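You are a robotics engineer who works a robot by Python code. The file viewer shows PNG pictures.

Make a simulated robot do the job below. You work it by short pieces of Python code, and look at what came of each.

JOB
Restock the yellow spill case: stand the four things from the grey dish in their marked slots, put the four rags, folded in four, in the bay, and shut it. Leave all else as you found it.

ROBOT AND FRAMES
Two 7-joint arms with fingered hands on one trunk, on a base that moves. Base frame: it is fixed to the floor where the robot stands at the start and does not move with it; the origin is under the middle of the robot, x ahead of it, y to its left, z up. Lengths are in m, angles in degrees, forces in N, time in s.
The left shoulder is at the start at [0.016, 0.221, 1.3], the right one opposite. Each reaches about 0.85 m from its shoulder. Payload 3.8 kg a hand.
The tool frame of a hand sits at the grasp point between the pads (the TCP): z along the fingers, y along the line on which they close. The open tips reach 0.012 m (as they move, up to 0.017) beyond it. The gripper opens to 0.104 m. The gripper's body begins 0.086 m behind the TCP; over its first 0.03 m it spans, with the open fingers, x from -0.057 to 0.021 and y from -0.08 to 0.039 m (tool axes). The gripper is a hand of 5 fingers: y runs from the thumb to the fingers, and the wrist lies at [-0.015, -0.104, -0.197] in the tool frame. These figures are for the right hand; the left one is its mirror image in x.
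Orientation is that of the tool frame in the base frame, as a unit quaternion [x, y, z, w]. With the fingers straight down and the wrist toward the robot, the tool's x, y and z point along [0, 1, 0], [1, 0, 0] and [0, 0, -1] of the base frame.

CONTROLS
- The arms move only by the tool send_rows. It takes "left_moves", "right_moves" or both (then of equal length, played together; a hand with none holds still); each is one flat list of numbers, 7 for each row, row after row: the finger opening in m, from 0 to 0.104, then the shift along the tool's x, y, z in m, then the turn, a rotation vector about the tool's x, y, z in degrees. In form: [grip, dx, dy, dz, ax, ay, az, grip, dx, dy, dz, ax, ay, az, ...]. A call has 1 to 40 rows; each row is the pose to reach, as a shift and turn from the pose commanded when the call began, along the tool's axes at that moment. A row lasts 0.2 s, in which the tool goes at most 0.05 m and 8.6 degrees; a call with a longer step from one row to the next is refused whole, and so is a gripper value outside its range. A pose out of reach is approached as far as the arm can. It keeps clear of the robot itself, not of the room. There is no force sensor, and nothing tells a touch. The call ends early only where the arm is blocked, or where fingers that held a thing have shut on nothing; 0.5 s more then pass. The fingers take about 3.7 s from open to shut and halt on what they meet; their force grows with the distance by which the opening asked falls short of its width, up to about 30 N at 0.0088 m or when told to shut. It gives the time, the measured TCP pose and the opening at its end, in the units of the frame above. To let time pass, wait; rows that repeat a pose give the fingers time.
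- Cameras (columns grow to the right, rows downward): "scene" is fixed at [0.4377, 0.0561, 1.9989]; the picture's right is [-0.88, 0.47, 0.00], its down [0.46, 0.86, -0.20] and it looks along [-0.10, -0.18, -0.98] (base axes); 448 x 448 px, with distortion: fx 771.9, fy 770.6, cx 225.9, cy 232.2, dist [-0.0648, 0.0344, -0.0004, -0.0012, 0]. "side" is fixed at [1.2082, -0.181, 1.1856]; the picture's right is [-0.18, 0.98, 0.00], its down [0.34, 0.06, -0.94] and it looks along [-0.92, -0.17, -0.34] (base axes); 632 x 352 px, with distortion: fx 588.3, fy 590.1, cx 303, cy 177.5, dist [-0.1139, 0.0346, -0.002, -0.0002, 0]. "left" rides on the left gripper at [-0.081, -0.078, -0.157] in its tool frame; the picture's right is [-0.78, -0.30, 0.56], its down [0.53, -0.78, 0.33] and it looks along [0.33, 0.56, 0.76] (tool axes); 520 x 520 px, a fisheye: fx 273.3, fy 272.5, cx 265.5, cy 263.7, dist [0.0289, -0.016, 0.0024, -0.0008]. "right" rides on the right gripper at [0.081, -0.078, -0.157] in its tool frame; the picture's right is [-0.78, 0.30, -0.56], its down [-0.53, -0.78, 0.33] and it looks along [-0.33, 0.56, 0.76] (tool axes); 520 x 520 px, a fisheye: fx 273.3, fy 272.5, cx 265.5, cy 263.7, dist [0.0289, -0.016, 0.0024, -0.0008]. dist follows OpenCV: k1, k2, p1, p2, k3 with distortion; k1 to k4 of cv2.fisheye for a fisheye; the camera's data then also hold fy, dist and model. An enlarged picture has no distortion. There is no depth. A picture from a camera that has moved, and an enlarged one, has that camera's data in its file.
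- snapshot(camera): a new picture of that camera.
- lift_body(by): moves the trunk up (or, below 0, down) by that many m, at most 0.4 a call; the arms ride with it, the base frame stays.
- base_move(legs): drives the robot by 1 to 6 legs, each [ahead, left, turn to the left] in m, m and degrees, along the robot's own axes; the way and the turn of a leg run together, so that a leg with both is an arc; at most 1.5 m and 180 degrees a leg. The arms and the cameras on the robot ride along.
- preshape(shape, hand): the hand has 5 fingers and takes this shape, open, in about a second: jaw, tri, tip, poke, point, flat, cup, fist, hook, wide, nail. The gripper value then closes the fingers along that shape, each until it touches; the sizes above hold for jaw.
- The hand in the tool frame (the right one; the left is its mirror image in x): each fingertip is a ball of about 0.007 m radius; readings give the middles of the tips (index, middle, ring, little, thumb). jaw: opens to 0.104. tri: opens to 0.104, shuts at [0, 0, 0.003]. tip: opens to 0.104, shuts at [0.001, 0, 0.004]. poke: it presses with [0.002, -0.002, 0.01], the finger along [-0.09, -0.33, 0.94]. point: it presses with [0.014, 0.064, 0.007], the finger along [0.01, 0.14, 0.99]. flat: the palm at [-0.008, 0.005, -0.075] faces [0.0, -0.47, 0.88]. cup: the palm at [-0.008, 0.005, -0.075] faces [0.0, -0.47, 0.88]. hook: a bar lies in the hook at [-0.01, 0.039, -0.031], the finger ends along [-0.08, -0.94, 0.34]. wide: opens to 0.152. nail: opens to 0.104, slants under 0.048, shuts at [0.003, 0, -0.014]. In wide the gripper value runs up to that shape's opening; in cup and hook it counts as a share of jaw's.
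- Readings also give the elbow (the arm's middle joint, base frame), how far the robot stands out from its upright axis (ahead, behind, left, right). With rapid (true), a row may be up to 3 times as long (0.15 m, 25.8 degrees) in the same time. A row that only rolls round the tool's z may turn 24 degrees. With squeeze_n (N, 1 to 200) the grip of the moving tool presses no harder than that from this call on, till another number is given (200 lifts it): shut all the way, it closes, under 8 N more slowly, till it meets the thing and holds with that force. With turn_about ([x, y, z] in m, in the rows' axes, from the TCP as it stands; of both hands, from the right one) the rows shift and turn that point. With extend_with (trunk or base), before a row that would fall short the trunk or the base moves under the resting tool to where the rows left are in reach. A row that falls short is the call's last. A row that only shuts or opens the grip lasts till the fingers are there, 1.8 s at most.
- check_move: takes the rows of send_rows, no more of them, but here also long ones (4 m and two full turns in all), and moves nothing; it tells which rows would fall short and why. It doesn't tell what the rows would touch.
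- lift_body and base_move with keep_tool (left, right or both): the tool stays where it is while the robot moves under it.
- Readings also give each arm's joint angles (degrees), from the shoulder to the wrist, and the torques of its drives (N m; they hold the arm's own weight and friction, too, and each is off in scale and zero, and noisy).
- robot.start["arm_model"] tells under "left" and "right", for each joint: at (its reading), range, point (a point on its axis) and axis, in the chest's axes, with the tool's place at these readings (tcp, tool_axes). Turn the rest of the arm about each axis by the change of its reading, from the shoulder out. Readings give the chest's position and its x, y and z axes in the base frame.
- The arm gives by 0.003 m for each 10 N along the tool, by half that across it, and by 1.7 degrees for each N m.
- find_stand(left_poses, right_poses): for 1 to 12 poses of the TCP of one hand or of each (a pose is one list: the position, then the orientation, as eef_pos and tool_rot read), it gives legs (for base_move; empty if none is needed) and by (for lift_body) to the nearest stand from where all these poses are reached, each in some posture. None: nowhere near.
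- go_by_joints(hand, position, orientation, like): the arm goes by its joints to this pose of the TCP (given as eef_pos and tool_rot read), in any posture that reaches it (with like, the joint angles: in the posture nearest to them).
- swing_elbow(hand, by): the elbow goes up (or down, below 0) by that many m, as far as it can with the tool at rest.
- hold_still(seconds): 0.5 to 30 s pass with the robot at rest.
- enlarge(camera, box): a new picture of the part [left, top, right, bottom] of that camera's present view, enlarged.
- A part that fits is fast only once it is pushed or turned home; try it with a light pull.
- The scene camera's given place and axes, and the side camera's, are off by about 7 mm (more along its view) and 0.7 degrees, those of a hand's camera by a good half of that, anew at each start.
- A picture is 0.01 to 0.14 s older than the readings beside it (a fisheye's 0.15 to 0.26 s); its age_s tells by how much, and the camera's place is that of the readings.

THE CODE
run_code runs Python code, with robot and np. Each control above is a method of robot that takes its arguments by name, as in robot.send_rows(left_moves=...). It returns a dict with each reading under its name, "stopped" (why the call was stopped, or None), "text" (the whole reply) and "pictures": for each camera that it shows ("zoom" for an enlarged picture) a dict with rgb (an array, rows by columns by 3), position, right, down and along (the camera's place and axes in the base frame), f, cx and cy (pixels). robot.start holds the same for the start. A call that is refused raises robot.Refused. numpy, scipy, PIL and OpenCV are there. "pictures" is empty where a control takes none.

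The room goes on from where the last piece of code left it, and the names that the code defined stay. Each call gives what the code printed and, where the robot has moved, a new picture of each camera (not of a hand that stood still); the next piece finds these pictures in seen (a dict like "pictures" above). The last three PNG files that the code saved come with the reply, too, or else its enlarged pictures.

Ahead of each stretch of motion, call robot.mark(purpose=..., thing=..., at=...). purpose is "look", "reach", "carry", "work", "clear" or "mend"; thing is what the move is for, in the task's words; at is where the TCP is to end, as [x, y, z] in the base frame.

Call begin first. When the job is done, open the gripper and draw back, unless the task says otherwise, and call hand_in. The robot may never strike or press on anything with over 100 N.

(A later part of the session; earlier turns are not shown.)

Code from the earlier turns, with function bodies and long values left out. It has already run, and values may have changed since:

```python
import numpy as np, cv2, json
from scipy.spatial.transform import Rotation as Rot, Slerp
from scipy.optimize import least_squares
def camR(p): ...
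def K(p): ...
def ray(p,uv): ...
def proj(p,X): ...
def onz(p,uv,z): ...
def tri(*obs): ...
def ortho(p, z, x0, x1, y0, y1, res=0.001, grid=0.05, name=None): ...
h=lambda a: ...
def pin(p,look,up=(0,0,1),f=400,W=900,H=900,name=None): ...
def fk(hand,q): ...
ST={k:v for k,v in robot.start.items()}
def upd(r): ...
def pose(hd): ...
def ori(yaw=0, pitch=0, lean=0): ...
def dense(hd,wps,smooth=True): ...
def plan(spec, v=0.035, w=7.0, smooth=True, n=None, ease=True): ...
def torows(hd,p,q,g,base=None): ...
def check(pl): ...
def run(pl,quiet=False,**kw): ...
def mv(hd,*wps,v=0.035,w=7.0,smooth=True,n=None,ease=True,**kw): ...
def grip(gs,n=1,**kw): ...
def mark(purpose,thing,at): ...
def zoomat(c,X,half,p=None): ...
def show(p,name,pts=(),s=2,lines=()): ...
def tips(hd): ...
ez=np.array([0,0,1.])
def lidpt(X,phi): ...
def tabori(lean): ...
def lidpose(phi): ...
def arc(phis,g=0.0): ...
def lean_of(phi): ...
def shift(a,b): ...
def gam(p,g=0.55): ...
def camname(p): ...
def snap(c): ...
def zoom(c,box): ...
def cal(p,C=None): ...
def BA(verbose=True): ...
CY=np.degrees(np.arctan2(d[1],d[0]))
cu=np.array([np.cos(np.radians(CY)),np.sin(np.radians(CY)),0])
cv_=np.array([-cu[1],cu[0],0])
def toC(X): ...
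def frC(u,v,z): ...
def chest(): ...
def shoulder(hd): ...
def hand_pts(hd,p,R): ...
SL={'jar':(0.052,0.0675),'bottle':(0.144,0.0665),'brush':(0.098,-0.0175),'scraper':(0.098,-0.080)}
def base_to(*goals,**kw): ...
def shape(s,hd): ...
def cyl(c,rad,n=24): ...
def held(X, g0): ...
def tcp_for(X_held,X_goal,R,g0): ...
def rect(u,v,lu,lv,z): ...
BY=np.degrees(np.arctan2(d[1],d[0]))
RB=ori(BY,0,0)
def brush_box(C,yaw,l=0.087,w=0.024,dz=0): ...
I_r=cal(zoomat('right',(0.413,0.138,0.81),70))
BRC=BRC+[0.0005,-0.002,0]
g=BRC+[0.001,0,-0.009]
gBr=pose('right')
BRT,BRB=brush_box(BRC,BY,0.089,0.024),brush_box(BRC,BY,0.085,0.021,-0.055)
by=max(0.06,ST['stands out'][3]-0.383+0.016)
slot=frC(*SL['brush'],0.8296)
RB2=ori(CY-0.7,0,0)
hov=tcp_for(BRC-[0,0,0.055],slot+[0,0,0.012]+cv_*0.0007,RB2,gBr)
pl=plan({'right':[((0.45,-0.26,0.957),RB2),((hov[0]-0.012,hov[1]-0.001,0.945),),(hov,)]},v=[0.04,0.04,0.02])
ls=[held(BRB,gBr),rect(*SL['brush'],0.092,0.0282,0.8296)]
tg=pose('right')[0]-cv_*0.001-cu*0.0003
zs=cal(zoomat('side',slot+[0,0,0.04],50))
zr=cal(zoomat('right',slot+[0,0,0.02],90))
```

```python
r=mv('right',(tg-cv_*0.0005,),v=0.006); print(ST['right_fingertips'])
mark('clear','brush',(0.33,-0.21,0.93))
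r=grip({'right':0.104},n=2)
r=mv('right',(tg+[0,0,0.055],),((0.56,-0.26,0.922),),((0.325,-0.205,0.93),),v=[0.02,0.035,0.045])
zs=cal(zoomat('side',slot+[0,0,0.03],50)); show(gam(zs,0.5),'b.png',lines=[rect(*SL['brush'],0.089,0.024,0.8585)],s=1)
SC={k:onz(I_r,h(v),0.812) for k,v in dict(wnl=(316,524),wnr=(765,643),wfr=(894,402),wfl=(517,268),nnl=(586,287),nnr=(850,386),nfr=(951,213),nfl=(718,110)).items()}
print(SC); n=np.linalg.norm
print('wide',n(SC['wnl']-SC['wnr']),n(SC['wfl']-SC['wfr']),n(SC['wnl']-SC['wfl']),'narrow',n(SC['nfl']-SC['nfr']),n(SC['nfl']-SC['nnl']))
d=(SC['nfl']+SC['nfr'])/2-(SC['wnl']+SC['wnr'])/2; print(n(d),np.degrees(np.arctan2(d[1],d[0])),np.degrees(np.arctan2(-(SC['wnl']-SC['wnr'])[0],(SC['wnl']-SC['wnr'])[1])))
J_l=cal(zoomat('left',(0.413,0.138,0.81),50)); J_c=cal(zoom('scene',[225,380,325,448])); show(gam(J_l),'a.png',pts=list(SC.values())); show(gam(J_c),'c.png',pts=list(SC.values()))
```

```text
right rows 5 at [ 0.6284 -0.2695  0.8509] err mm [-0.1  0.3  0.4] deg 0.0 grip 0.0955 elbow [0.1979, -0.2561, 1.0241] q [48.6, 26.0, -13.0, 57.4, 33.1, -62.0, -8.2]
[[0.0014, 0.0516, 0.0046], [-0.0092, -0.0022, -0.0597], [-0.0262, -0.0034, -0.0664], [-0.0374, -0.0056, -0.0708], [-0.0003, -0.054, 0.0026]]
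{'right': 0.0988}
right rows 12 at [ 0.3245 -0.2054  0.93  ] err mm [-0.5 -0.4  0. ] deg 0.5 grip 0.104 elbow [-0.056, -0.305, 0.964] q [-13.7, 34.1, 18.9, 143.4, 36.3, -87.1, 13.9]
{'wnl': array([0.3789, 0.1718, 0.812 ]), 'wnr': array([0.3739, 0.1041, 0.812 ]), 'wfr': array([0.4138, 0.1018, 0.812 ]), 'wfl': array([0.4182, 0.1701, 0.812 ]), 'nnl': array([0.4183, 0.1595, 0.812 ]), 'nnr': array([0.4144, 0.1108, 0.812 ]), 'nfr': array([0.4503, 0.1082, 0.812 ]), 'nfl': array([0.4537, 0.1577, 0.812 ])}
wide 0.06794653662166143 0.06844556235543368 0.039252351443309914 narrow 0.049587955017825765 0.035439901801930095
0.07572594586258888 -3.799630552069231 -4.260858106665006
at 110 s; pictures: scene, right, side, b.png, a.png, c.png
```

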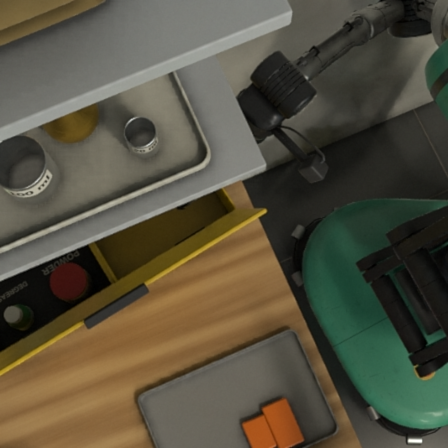

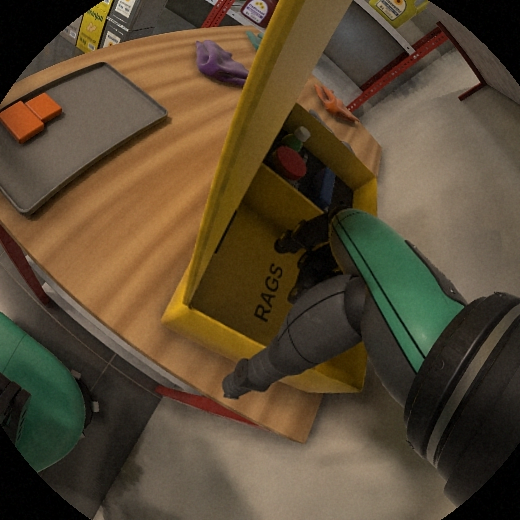

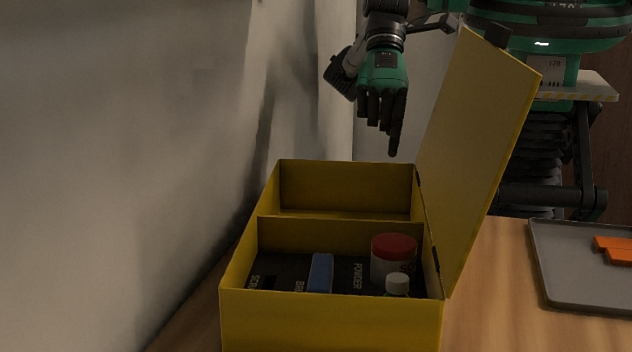

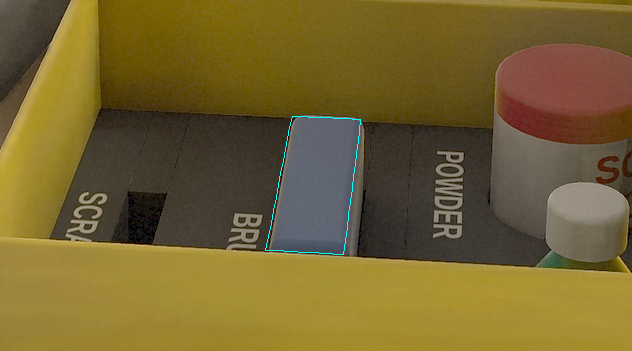

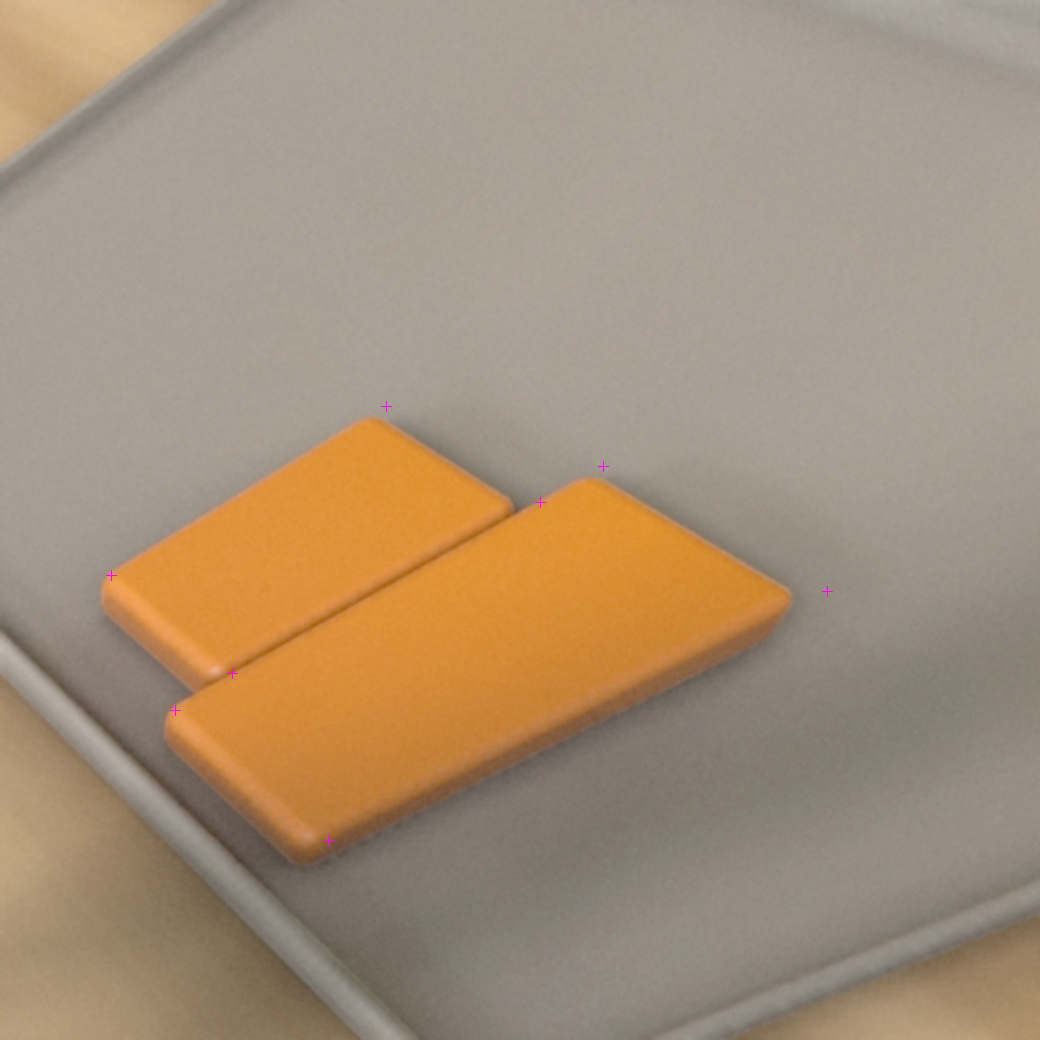

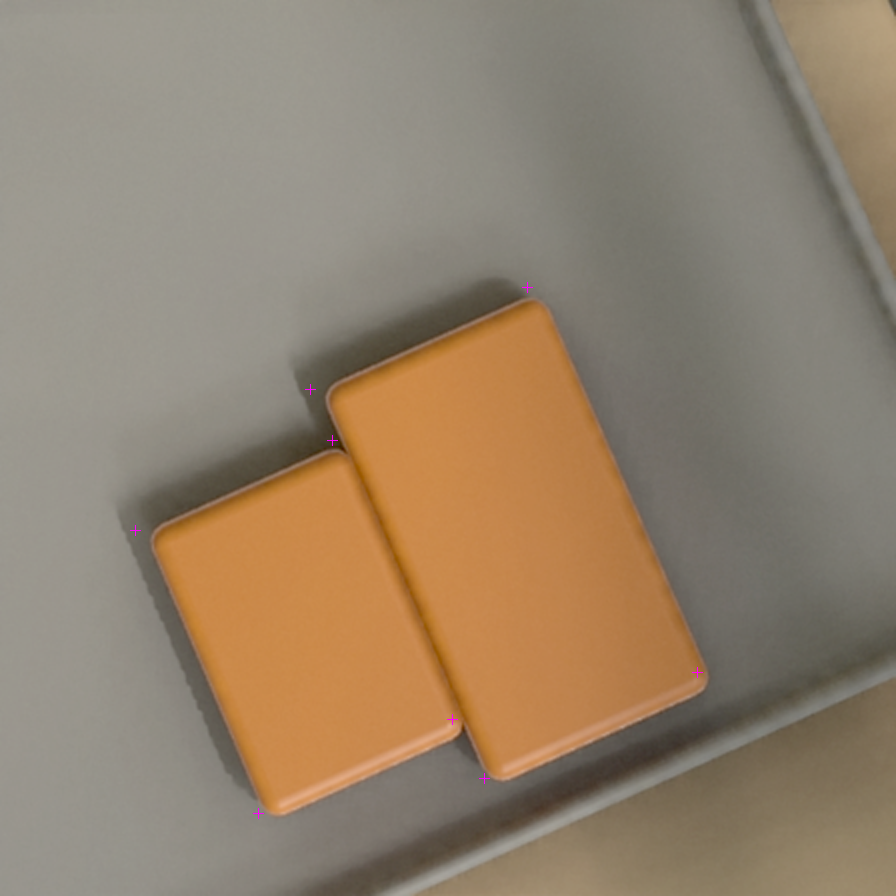

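```python
SY=-4.2; su=np.array([np.cos(np.radians(SY)),np.sin(np.radians(SY)),0]); sv=np.array([-su[1],su[0],0])
SE=np.array([0.376,0.139,0.808])   # middle of the blade's edge
def scr_outline(E,a,b,nrm,t=0.005):  # a: up the scraper, b: across, nrm: face normal
    P=[(0,-.034),(.04,-.034),(.04,-.025),(.075,-.025),(.075,.025),(.04,.025),(.04,.034),(0,.034),(0,-.034)]
    return [E+a*x+b*y+nrm*t for x,y in P]
PIN=SE+su*0.064
mark('reach','scraper',PIN)
base_to((-0.15,0.095,0),(-0.15,0.20,0),(-0.11,0.26,0))
RS=ori(90+SY,0,0)
pre=PIN+[0,0,0.028]
pl=plan({'right':[((0.36,0.06,0.915),ori(45),0.085),(pre+[-0.012,-0.012,0.025],ori(80),0.064),(pre,RS,0.06)]},v=[0.04,0.04,0.02],w=8); check(pl)
r=run(pl)
zr=cal(zoomat('right',PIN-su*0.015,85)); show(gam(zr),'a.png',pts=tips('right')[[0,4]],lines=[scr_outline(SE,su,sv,ez)]); print(ST['right_fingertips'])
zs=cal(zoomat('side',PIN+[0,-0.03,0.02],35)); show(gam(zs),'b.png',pts=tips('right')[[0,4]],lines=[scr_outline(SE,su,sv,ez)])
zl=cal(zoomat('left',PIN,40)); show(gam(zl),'c.png',pts=tips('right')[[0,4]],lines=[scr_outline(SE,su,sv,ez)],s=1)
```

```text
base [-0.1083, 0.2562, -0.0] R [0.2583, -0.0362, 0.9297] L [0.2925, 0.5391, 0.9013]
every row is in reach
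right fingertips at the last pose, as now bent (base frame): [[0.445, 0.193, 0.834], [0.449, 0.131, 0.883], [0.465, 0.127, 0.891], [0.477, 0.125, 0.898], [0.436, 0.077, 0.834]]
right rows 13 at [0.44   0.1358 0.8354] err mm [ 0.2  1.5 -0.6] deg 0.3 grip 0.0588 elbow [0.1311, -0.0539, 1.004] q [46.2, 21.1, -29.6, 69.4, 68.6, -84.7, -66.9]
[[-0.0001, 0.0341, 0.0035], [-0.0081, -0.0027, -0.048], [-0.0242, -0.0071, -0.056], [-0.0363, -0.0079, -0.0617], [0.0002, -0.0382, 0.0023]]
at 117 s; pictures: scene, right, left, side, a.png, b.png, c.png
```

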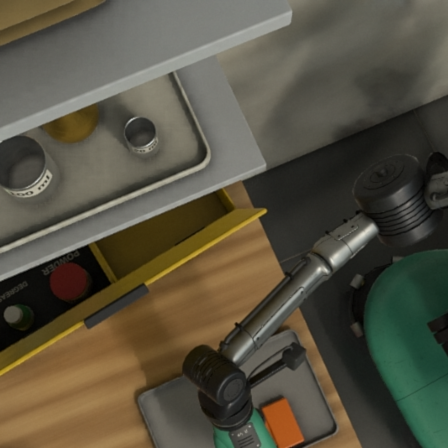

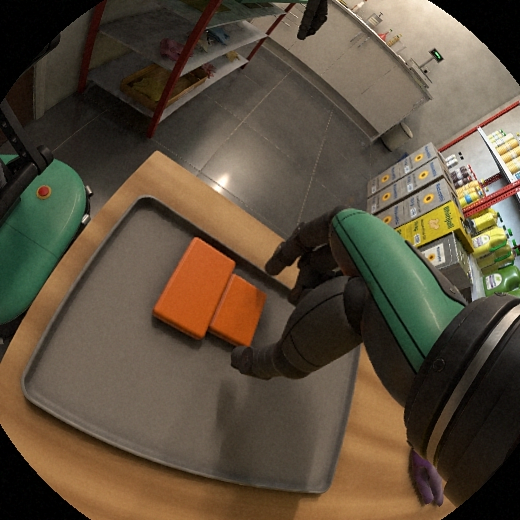

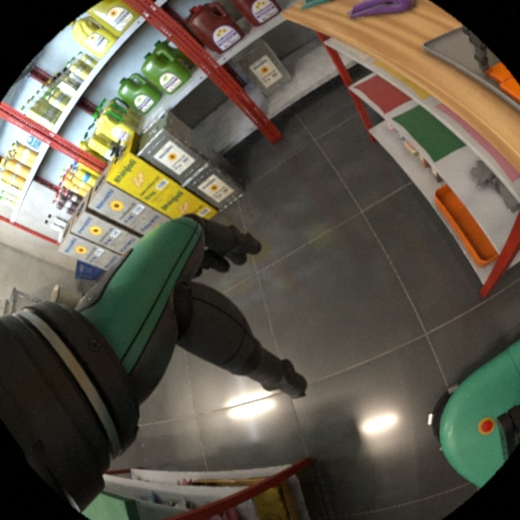

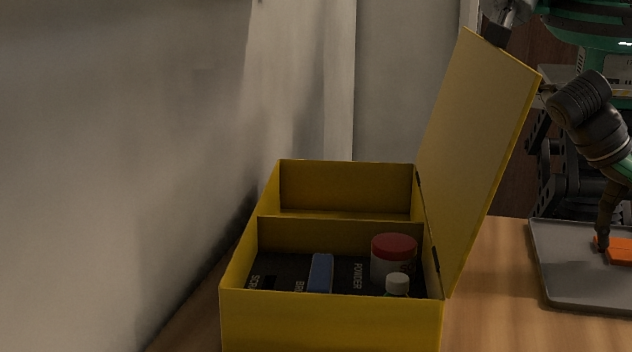

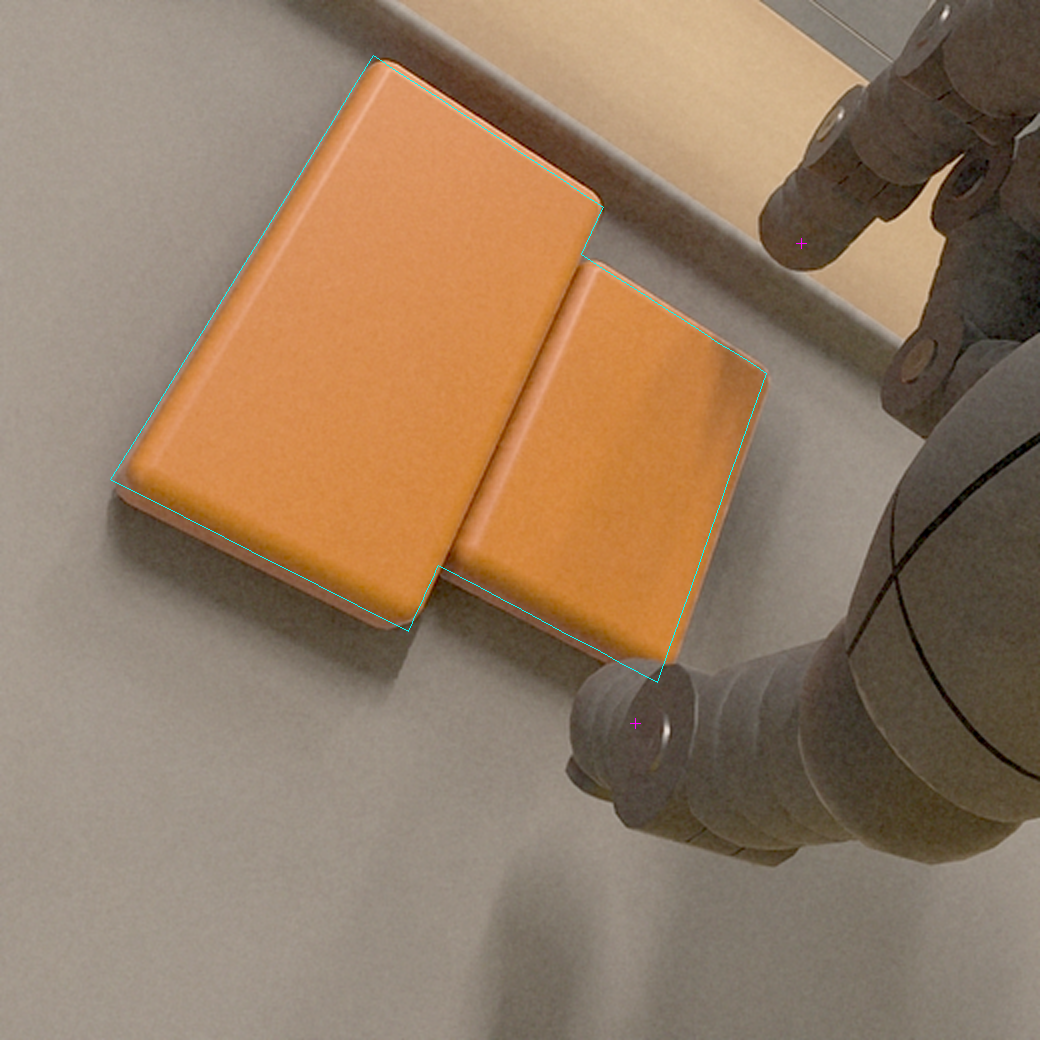

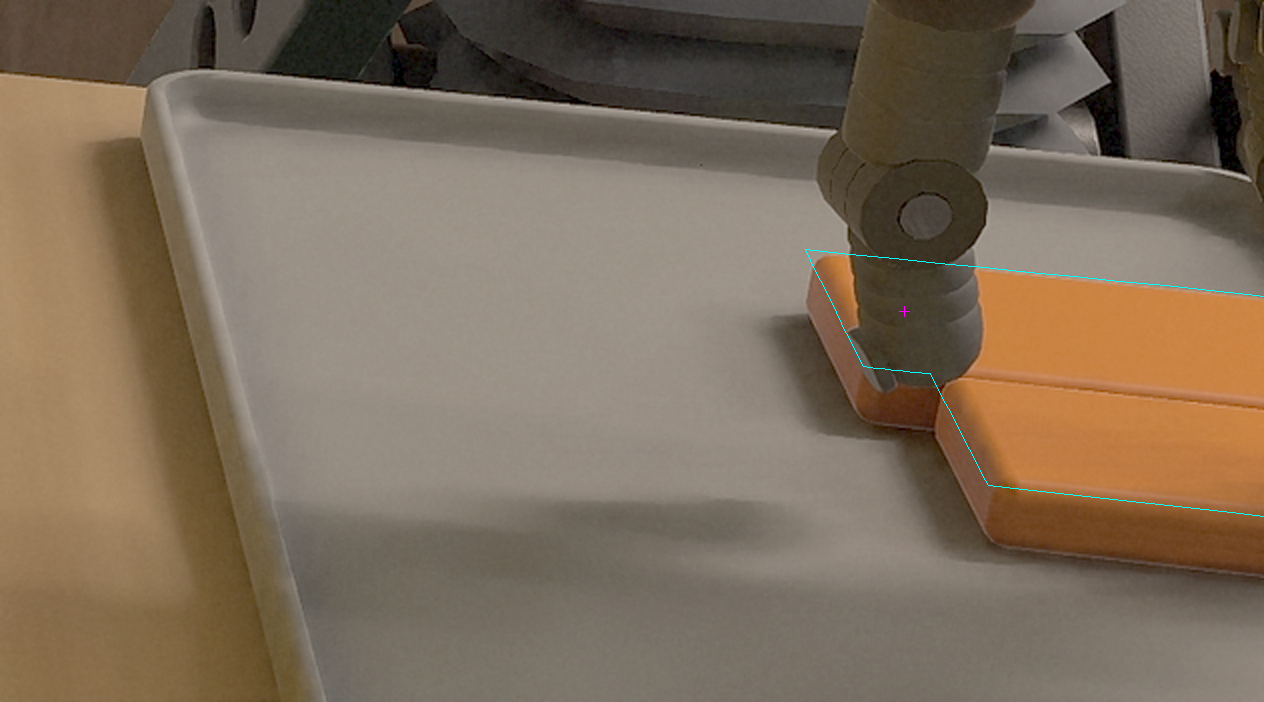

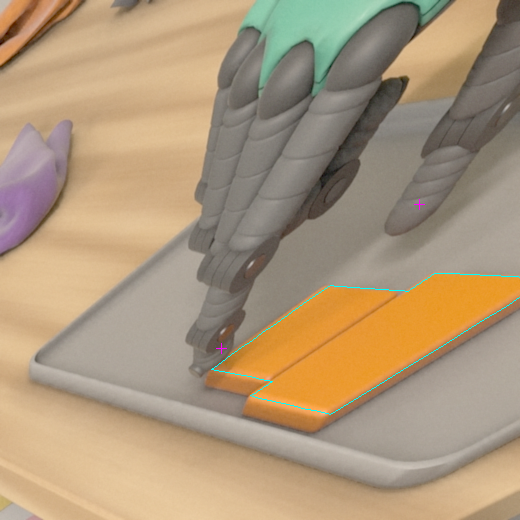

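```python
g=np.array([0.440,0.1352,0.8148])
mark('reach','scraper',g)
r=mv('right',(g,RS),v=0.008); print(ST['right_fingertips'])
zs=cal(zoomat('side',PIN+[0,-0.03,0.0],25)); show(gam(zs),'b.png',pts=tips('right')[[0,4]],s=1)
r=grip({'right':0.0},squeeze_n=6); print(ST['right_fingertips'],ST['right_eef_pos'])
zs=cal(zoomat('side',PIN+[0,-0.03,0.0],25)); show(gam(zs),'c.png',pts=tips('right')[[0,4]],s=1)
zr=cal(zoomat('right',PIN-su*0.015,85)); show(gam(zr),'a.png',pts=tips('right')[[0,4]],lines=[scr_outline(SE,su,sv,ez)],s=1)
```

```text
right rows 4 at [0.4404 0.1348 0.8166] err mm [ 0.4 -0.4  1.8] deg 0.3 grip 0.0596 elbow [0.1279, -0.0512, 0.9999] q [45.3, 20.5, -29.8, 67.3, 68.0, -82.6, -68.6]
[[-0.0001, 0.0352, 0.004], [-0.0096, -0.0042, -0.0469], [-0.0245, -0.0071, -0.055], [-0.0363, -0.0079, -0.0617], [0.0002, -0.0382, 0.0023]]
{'right': 0.0442}
[[-0.0006, 0.0279, 0.0035], [-0.0097, -0.0027, -0.0528], [-0.0251, -0.0067, -0.0603], [-0.0366, -0.0081, -0.0659], [-0.0004, -0.0324, 0.0032]] [0.4407, 0.1361, 0.8171]
at 119 s; pictures: scene, right, side, b.png, c.png, a.png
```

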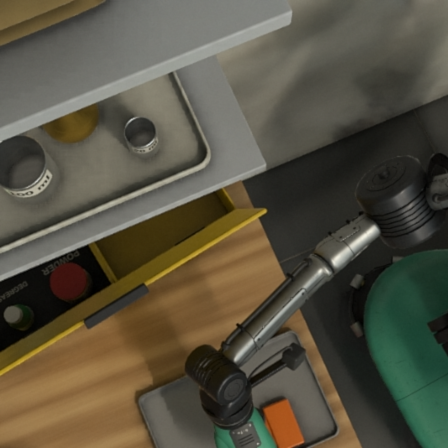

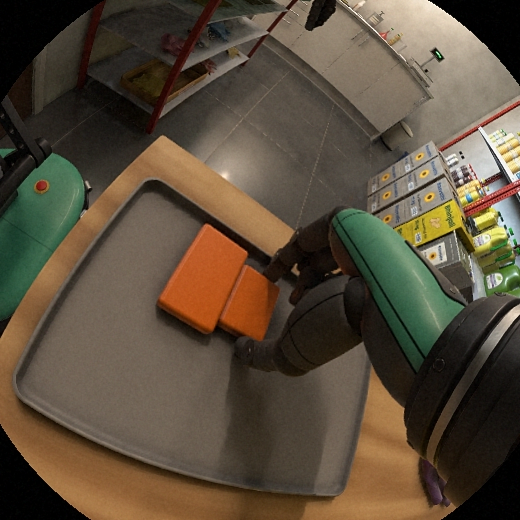

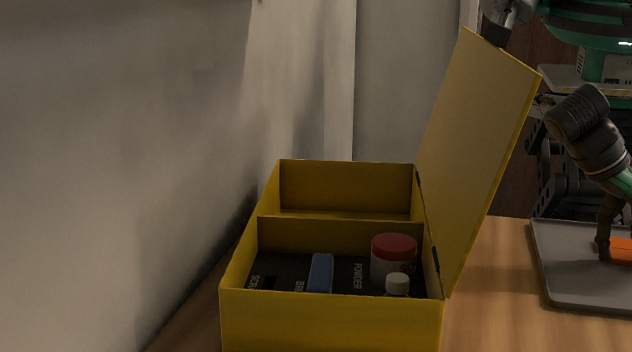

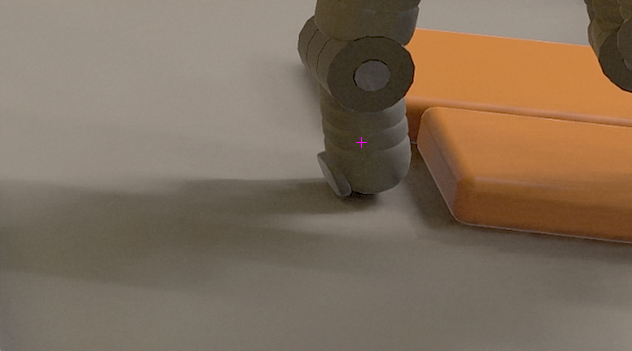

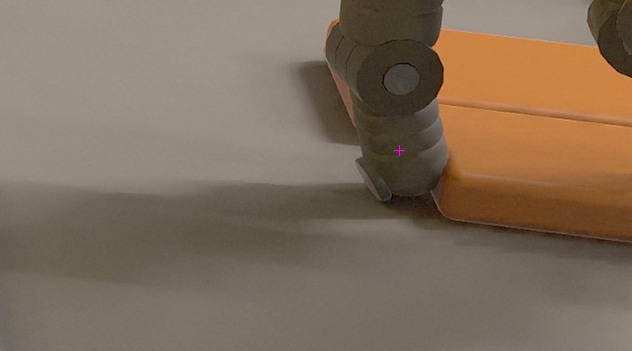

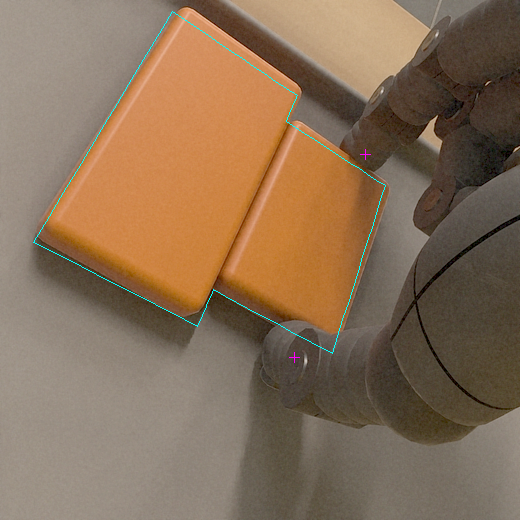

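```python
p0,R0=pose('right'); PIVt=np.array([0,0,0.0035]); P0=p0+R0.apply(PIVt)
E0=P0-su*0.064-ez*0.0075
def scr_arc(a,lean):
    X=E0+Rot.from_rotvec(-sv*np.radians(a)).apply(P0-E0)+ez*0.001; R=ori(90+SY,0,lean); return X-R.apply(PIVt),R
A=[(2,0),(6,0),(12,0),(19,0),(26,0),(33,0),(40,0),(47,0),(54,0),(61,1),(67,4),(72,8),(75,10)]
P=[scr_arc(*a) for a in A]
mark('work','scraper',P[-1][0])
r=run({'right':(np.array([p for p,_ in P]),Rot.concatenate([q for _,q in P]),np.zeros(len(P)))}); print(ST['right_fingertips'])
zs=cal(zoomat('side',PIN+[-0.04,-0.02,0.03],40)); show(gam(zs),'b.png',s=1)
zl=cal(zoomat('left',SE+[0,0,0.03],40)); show(gam(zl),'c.png',s=1)
zr=cal(zoomat('right',SE+[0,0,0.04],85)); show(gam(zr),'a.png',s=1)
```

```text
right rows 13 at [0.3852 0.1394 0.8726] err mm [-0.4 -0.8 -1.7] deg 0.5 grip 0.0449 elbow [0.073, -0.0979, 0.9801] q [32.9, 30.1, -25.9, 98.8, 65.9, -81.7, -57.7]
[[-0.0006, 0.0279, 0.0035], [-0.0084, -0.0031, -0.058], [-0.0257, -0.0047, -0.0659], [-0.037, -0.005, -0.0705], [-0.0001, -0.0326, 0.0026]]
at 122 s; pictures: scene, right, side, b.png, c.png, a.png
```

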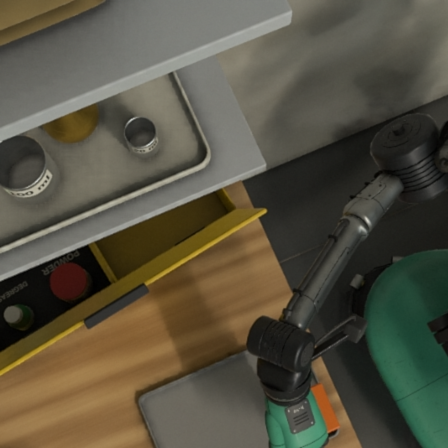

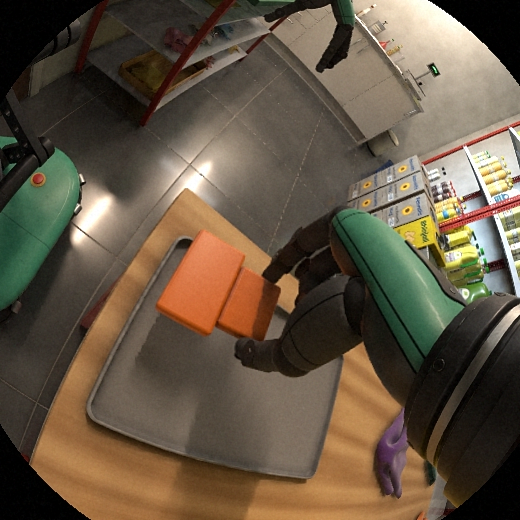

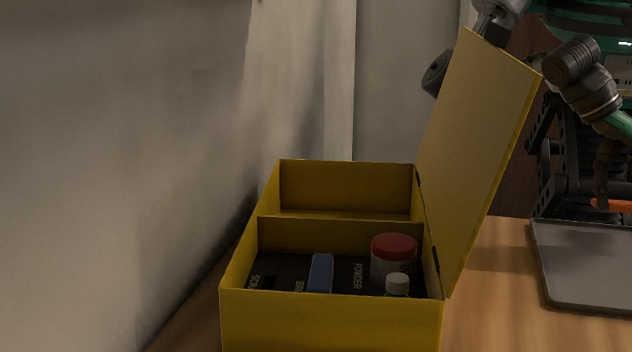

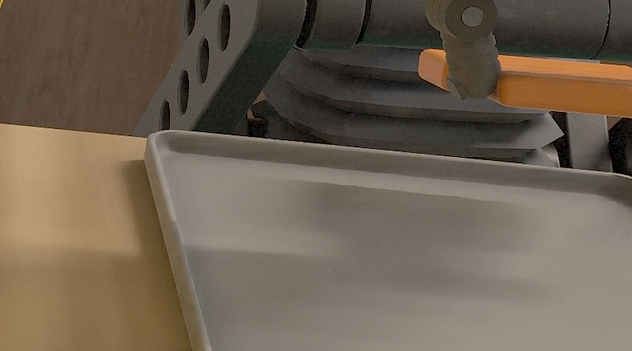

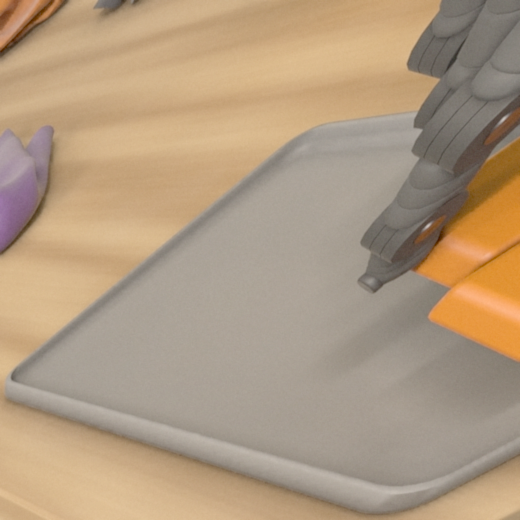

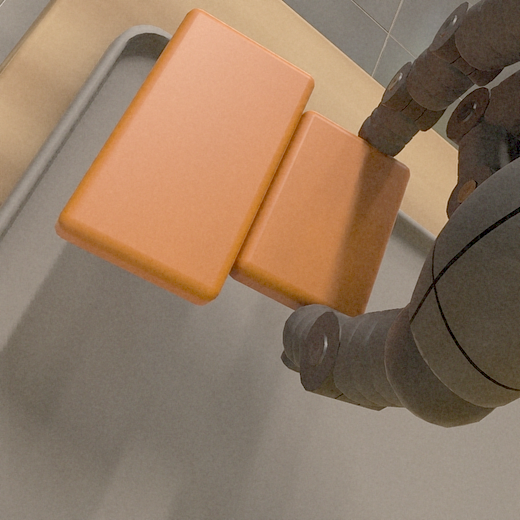

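```python
p0,R0=pose('right')
mark('work','scraper',p0+[0.01,0,0.004])
r=mv('right',(p0+[0.01,0,0.004],),n=4,squeeze_n=2); print(ST['right_fingertips'])
zr=cal(zoomat('right',SE+[0,0,0.04],85)); show(gam(zr),'a.png',s=1)
```

```text
right rows 4 at [0.3959 0.139  0.8766] err mm [ 0.7 -0.4  0. ] deg 0.4 grip 0.0464 elbow [0.081, -0.0941, 0.983] q [34.8, 29.4, -26.2, 96.7, 65.9, -82.0, -58.4]
[[-0.0006, 0.0279, 0.0035], [-0.0089, -0.0041, -0.053], [-0.0244, -0.0056, -0.0604], [-0.0353, -0.0078, -0.0662], [0.0003, -0.0335, 0.0033]]
at 124 s; pictures: scene, right, side, a.png
```

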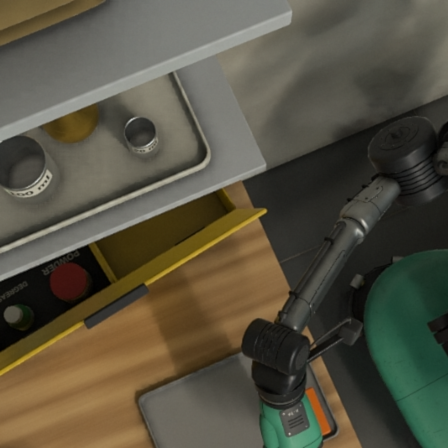

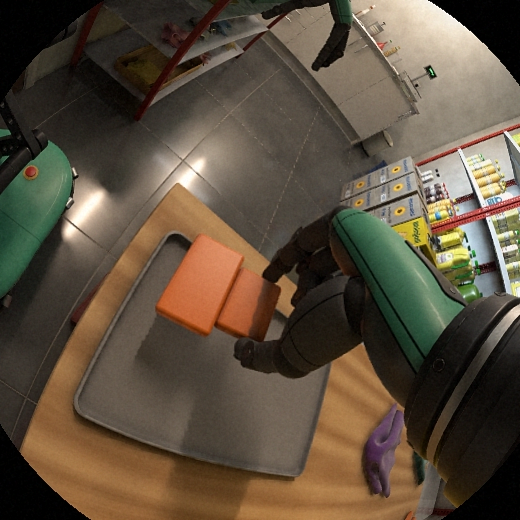

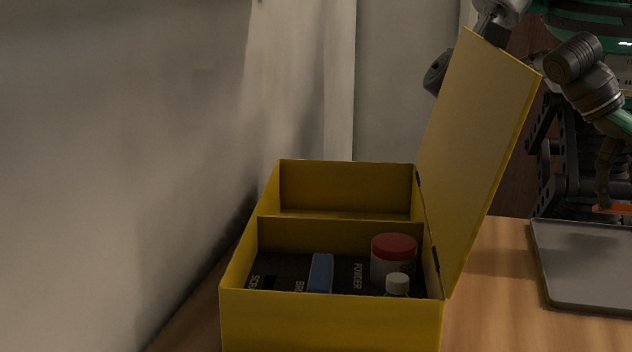

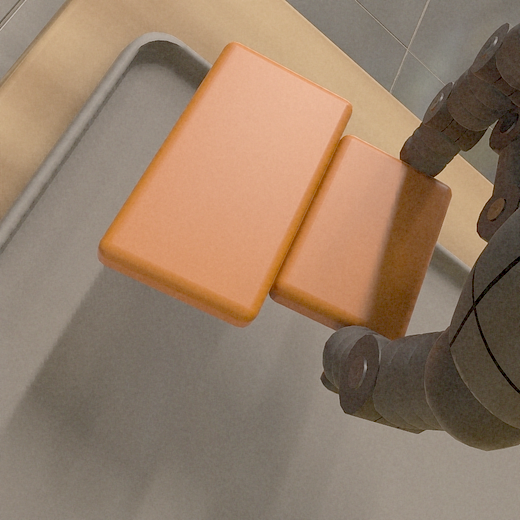

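```python
r=grip({'right':0.0},n=6,squeeze_n=1); print(ST['right_fingertips'])
zr=cal(zoomat('right',SE+[0,0,0.04],85)); show(gam(zr),'a.png',s=1)
```

```text
{'right': 0.0451}
[[0.0001, 0.0284, 0.0037], [-0.0087, -0.0035, -0.0491], [-0.0251, -0.0058, -0.0587], [-0.0373, -0.0075, -0.0641], [0.0001, -0.032, 0.003]]
at 125 s; pictures: scene, side, a.png
```

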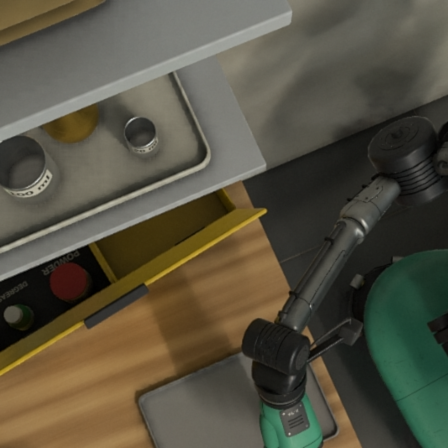

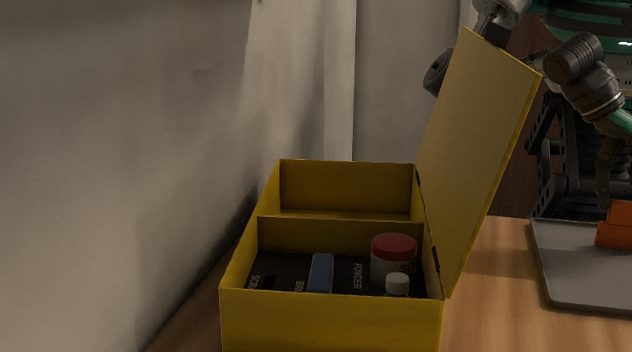

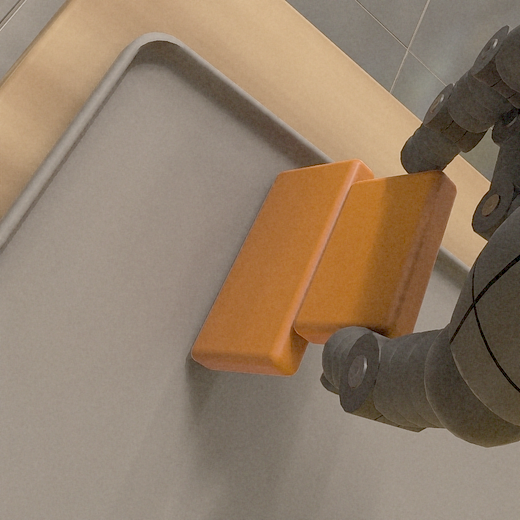

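```python
X=pose('right')[0]+[0,0,-0.035]
K_r=cal(zoomat('right',X,75)); K_s=cal(zoomat('side',X+[0,-0.03,0],40)); K_l=cal(zoomat('left',X,35))
show(gam(K_r),'a.png',pts=tips('right')[[0,4]]); show(gam(K_s),'b.png',pts=tips('right')[[0,4]]); show(gam(K_l),'c.png',pts=tips('right')[[0,4]])
```

```text
at 125 s; pictures: a.png, b.png, c.png
```

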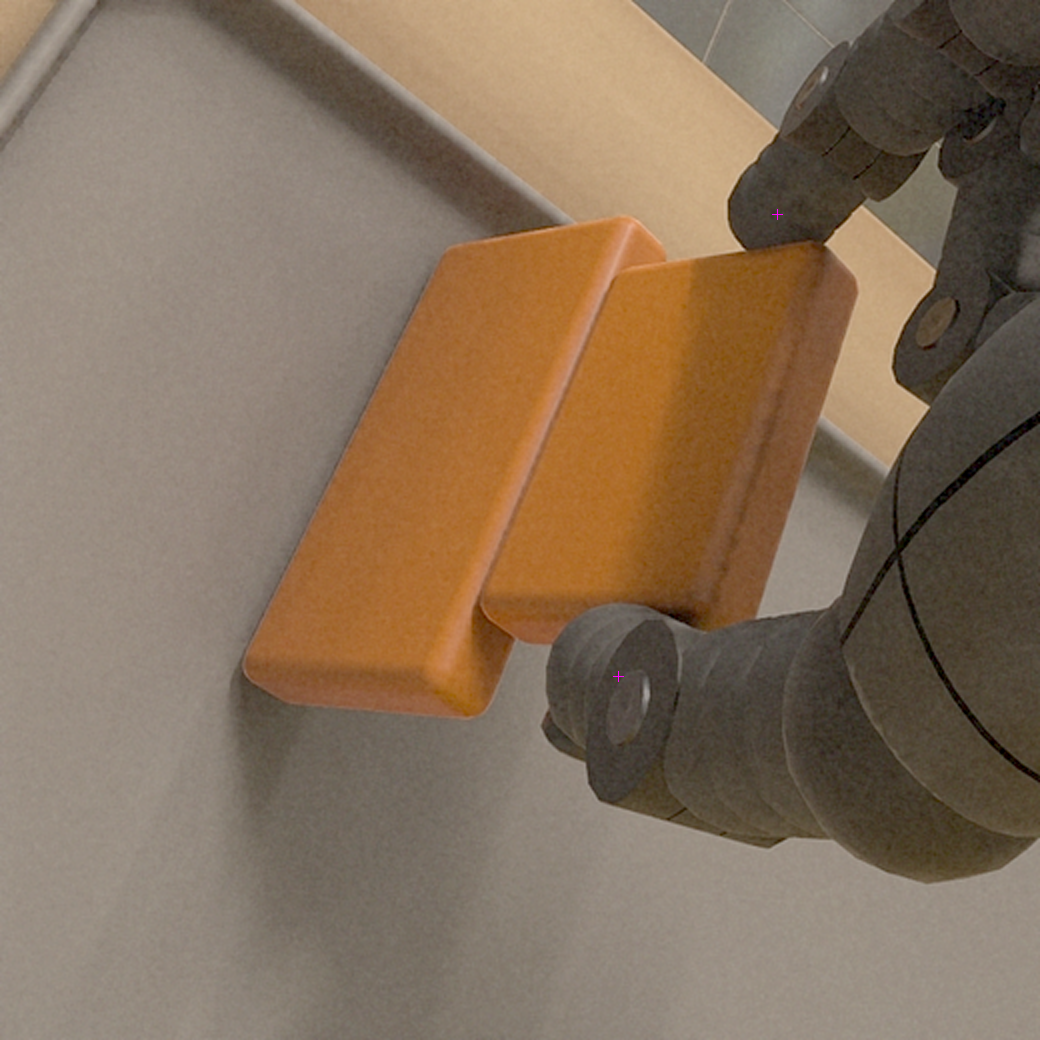

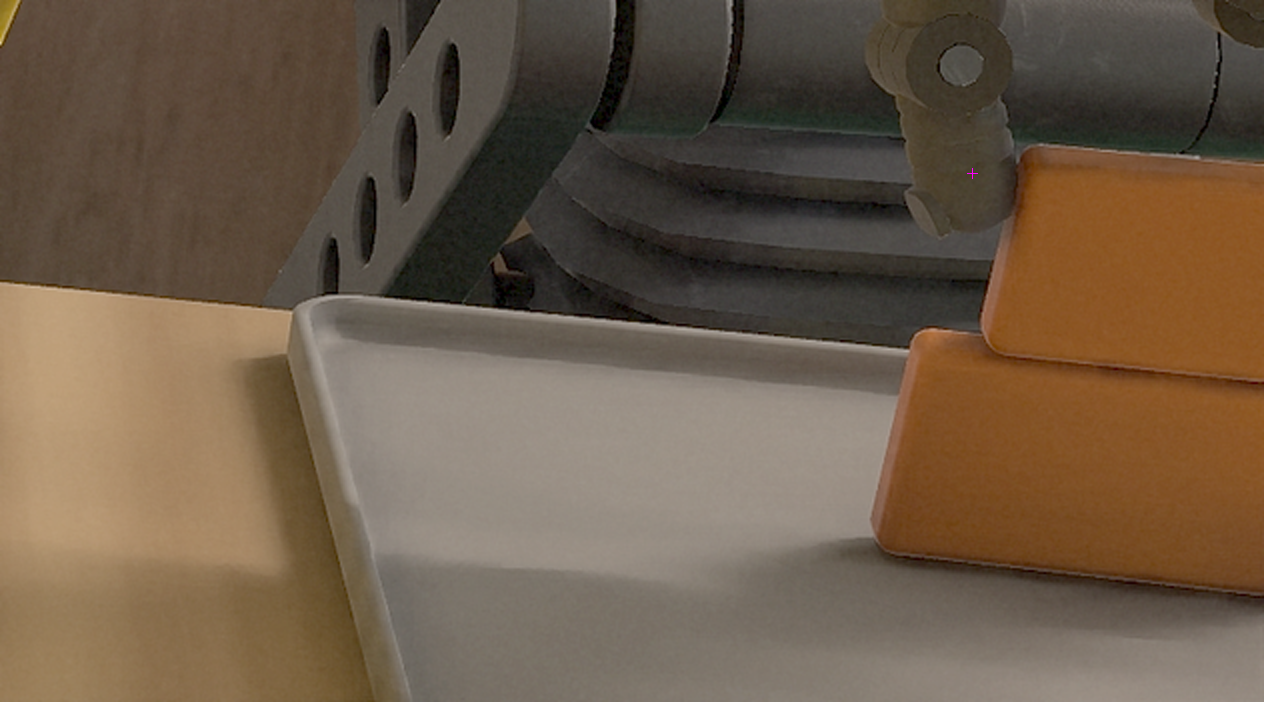

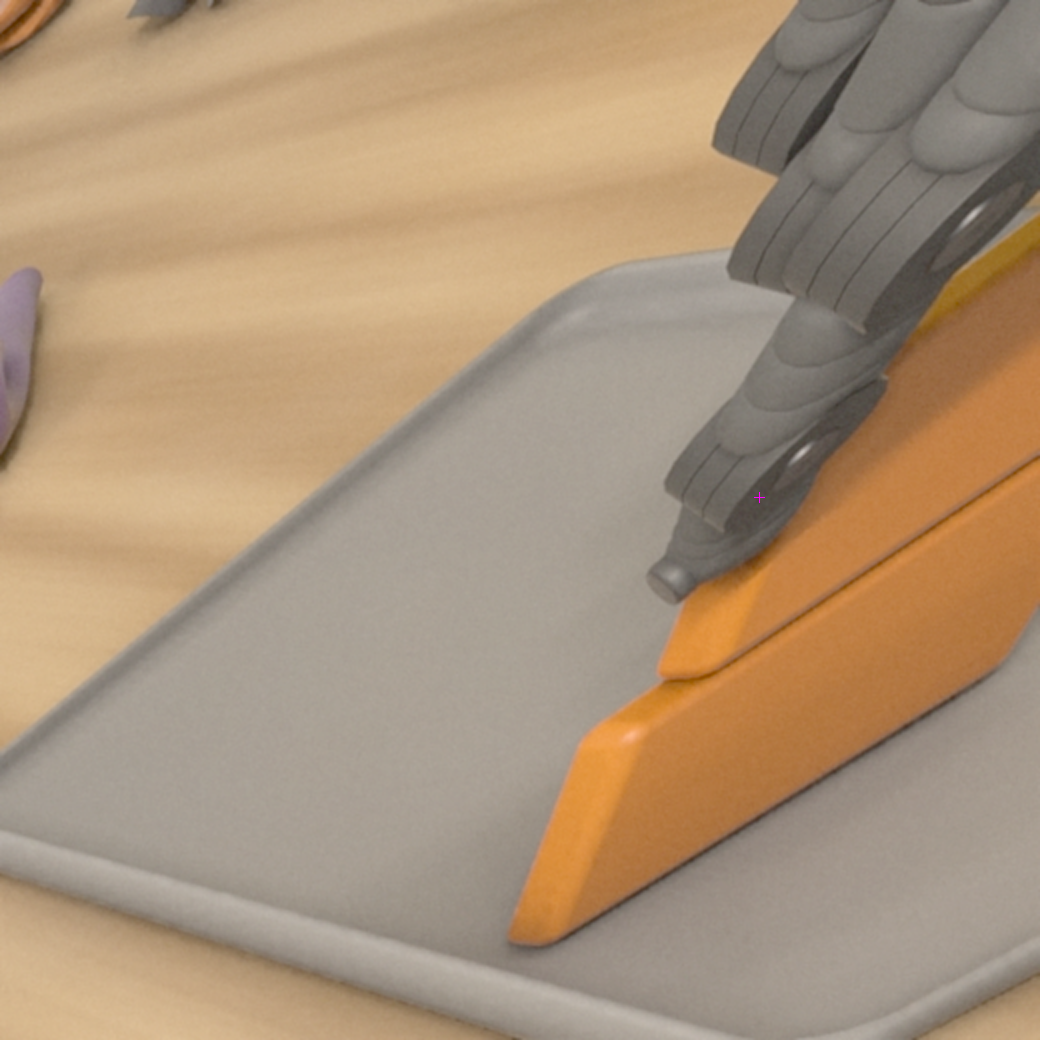

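```python
def fit_pose(obs,X0,R0_):
    def res(x):
        R=R0_*Rot.from_rotvec(x[3:]); return np.concatenate([(proj(p,X0+x[:3]+R.apply(m))-np.array(uv))*np.linalg.norm(X0-p['position'])/p['f']*1000 for p,uv,m in obs])
    s=least_squares(res,np.zeros(6),x_scale=[.001]*3+[.01]*3); print('res mm',s.fun.round(1)); return X0+s.x[:3],R0_*Rot.from_rotvec(s.x[3:])
# model axes: x = front normal, y = across, z = up
e=0.0008
obs=[(K_r,h((243,664)),(.005-e,.034-e,e)),(K_r,h((447,249)),(.005-e,-.034+e,e)),(K_r,h((625,215)),(.005-e,-.034+e,.04-e)),(K_r,h((445,676)),(.005-e,.034-e,.04-e)),(K_r,h((820,241)),(.005-e,-.025+e,.075-e)),(K_r,h((859,287)),(-.005+e,-.025+e,.075-e)),(K_r,h((477,717)),(-.005+e,.034-e,.04-e)),
(K_s,h((882,551)),(-.005+e,.034-e,e)),(K_s,h((1026,146)),(.005-e,.025-e,.075-e)),(K_s,h((916,329)),(.005-e,.034-e,.04-e))]
Es,Rs=fit_pose(obs,np.array([0.39,0.135,0.803]),Rot.from_euler('z',180+SY,degrees=True))
print(Es,Rs.as_matrix().T, 'tips in scraper frame',Rs.inv().apply(tips('right')[[0,4]]-Es))
def scr_lines(E,R): 
    M=R.as_matrix(); return [scr_outline(E,M[:,2],M[:,1],M[:,0],t) for t in (0.005,-0.005)]
show(gam(K_r),'a.png',lines=scr_lines(Es,Rs),s=1); show(gam(K_s),'b.png',lines=scr_lines(Es,Rs),s=1); show(gam(K_l),'c.png',lines=scr_lines(Es,Rs),s=1)
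```

```text
res mm [-0.1  0.3 -0.  -0.2  0.9  0.6 -1.4  1.2 -0.7  0.8 -1.1 -0.2  0.9 -0.4  1.  -1.2  0.   0.7  1.4 -0.6]
[0.3917 0.1388 0.8054] [[-0.987   0.073   0.1431]
 [-0.0748 -0.9972 -0.0074]
 [ 0.1422 -0.018   0.9897]] tips in scraper frame [[ 0.0052 -0.0294  0.0671]
 [ 0.0053  0.031   0.0683]]
at 125 s; pictures: a.png, b.png, c.png
```

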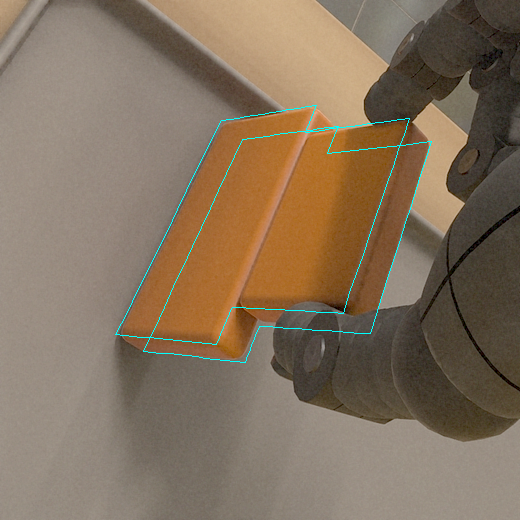

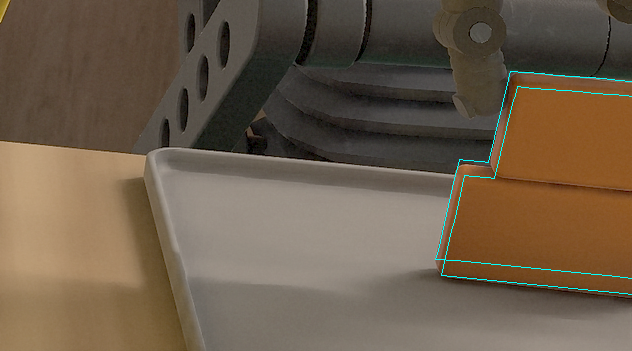

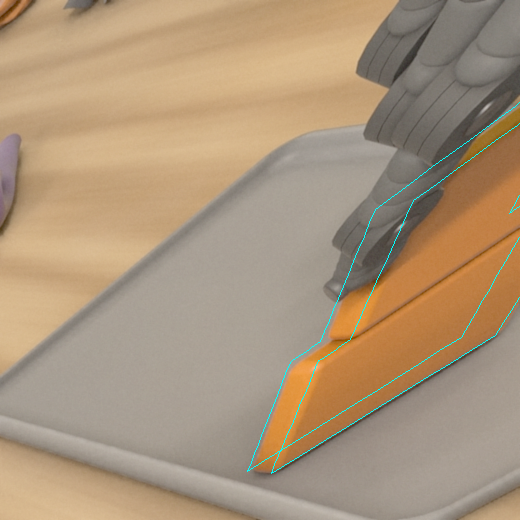

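```python
p0,R0=pose('right')
mark('work','scraper',p0-su*0.009)
r=mv('right',(p0-su*0.009+[0,0,-0.001],),n=4); print(ST['right_fingertips'])
X=pose('right')[0]+[0,0,-0.035]
K_r=cal(zoomat('right',X,75)); K_s=cal(zoomat('side',X+[0,-0.03,0],40)); K_l=cal(zoomat('left',X,35))
Rv=Rot.from_euler('z',180+SY,degrees=True); Ev=np.array([0.3917,0.1388,0.8045])
show(gam(K_r),'a.png',pts=tips('right')[[0,4]],lines=scr_lines(Ev,Rv)); show(gam(K_s),'b.png',pts=tips('right')[[0,4]],lines=scr_lines(Ev,Rv)); show(gam(K_l),'c.png',pts=tips('right')[[0,4]],lines=scr_lines(Ev,Rv))
```

```text
right rows 4 at [0.3868 0.14   0.8758] err mm [-0.   0.3  0.3] deg 0.1 grip 0.045 elbow [0.0748, -0.098, 0.9811] q [33.3, 30.1, -26.0, 99.0, 65.8, -81.8, -57.5]
[[0.0001, 0.0284, 0.0037], [-0.0087, -0.0035, -0.0491], [-0.0251, -0.0058, -0.0587], [-0.0373, -0.0075, -0.0641], [0.0001, -0.032, 0.003]]
at 126 s; pictures: scene, right, side, a.png, b.png, c.png
```

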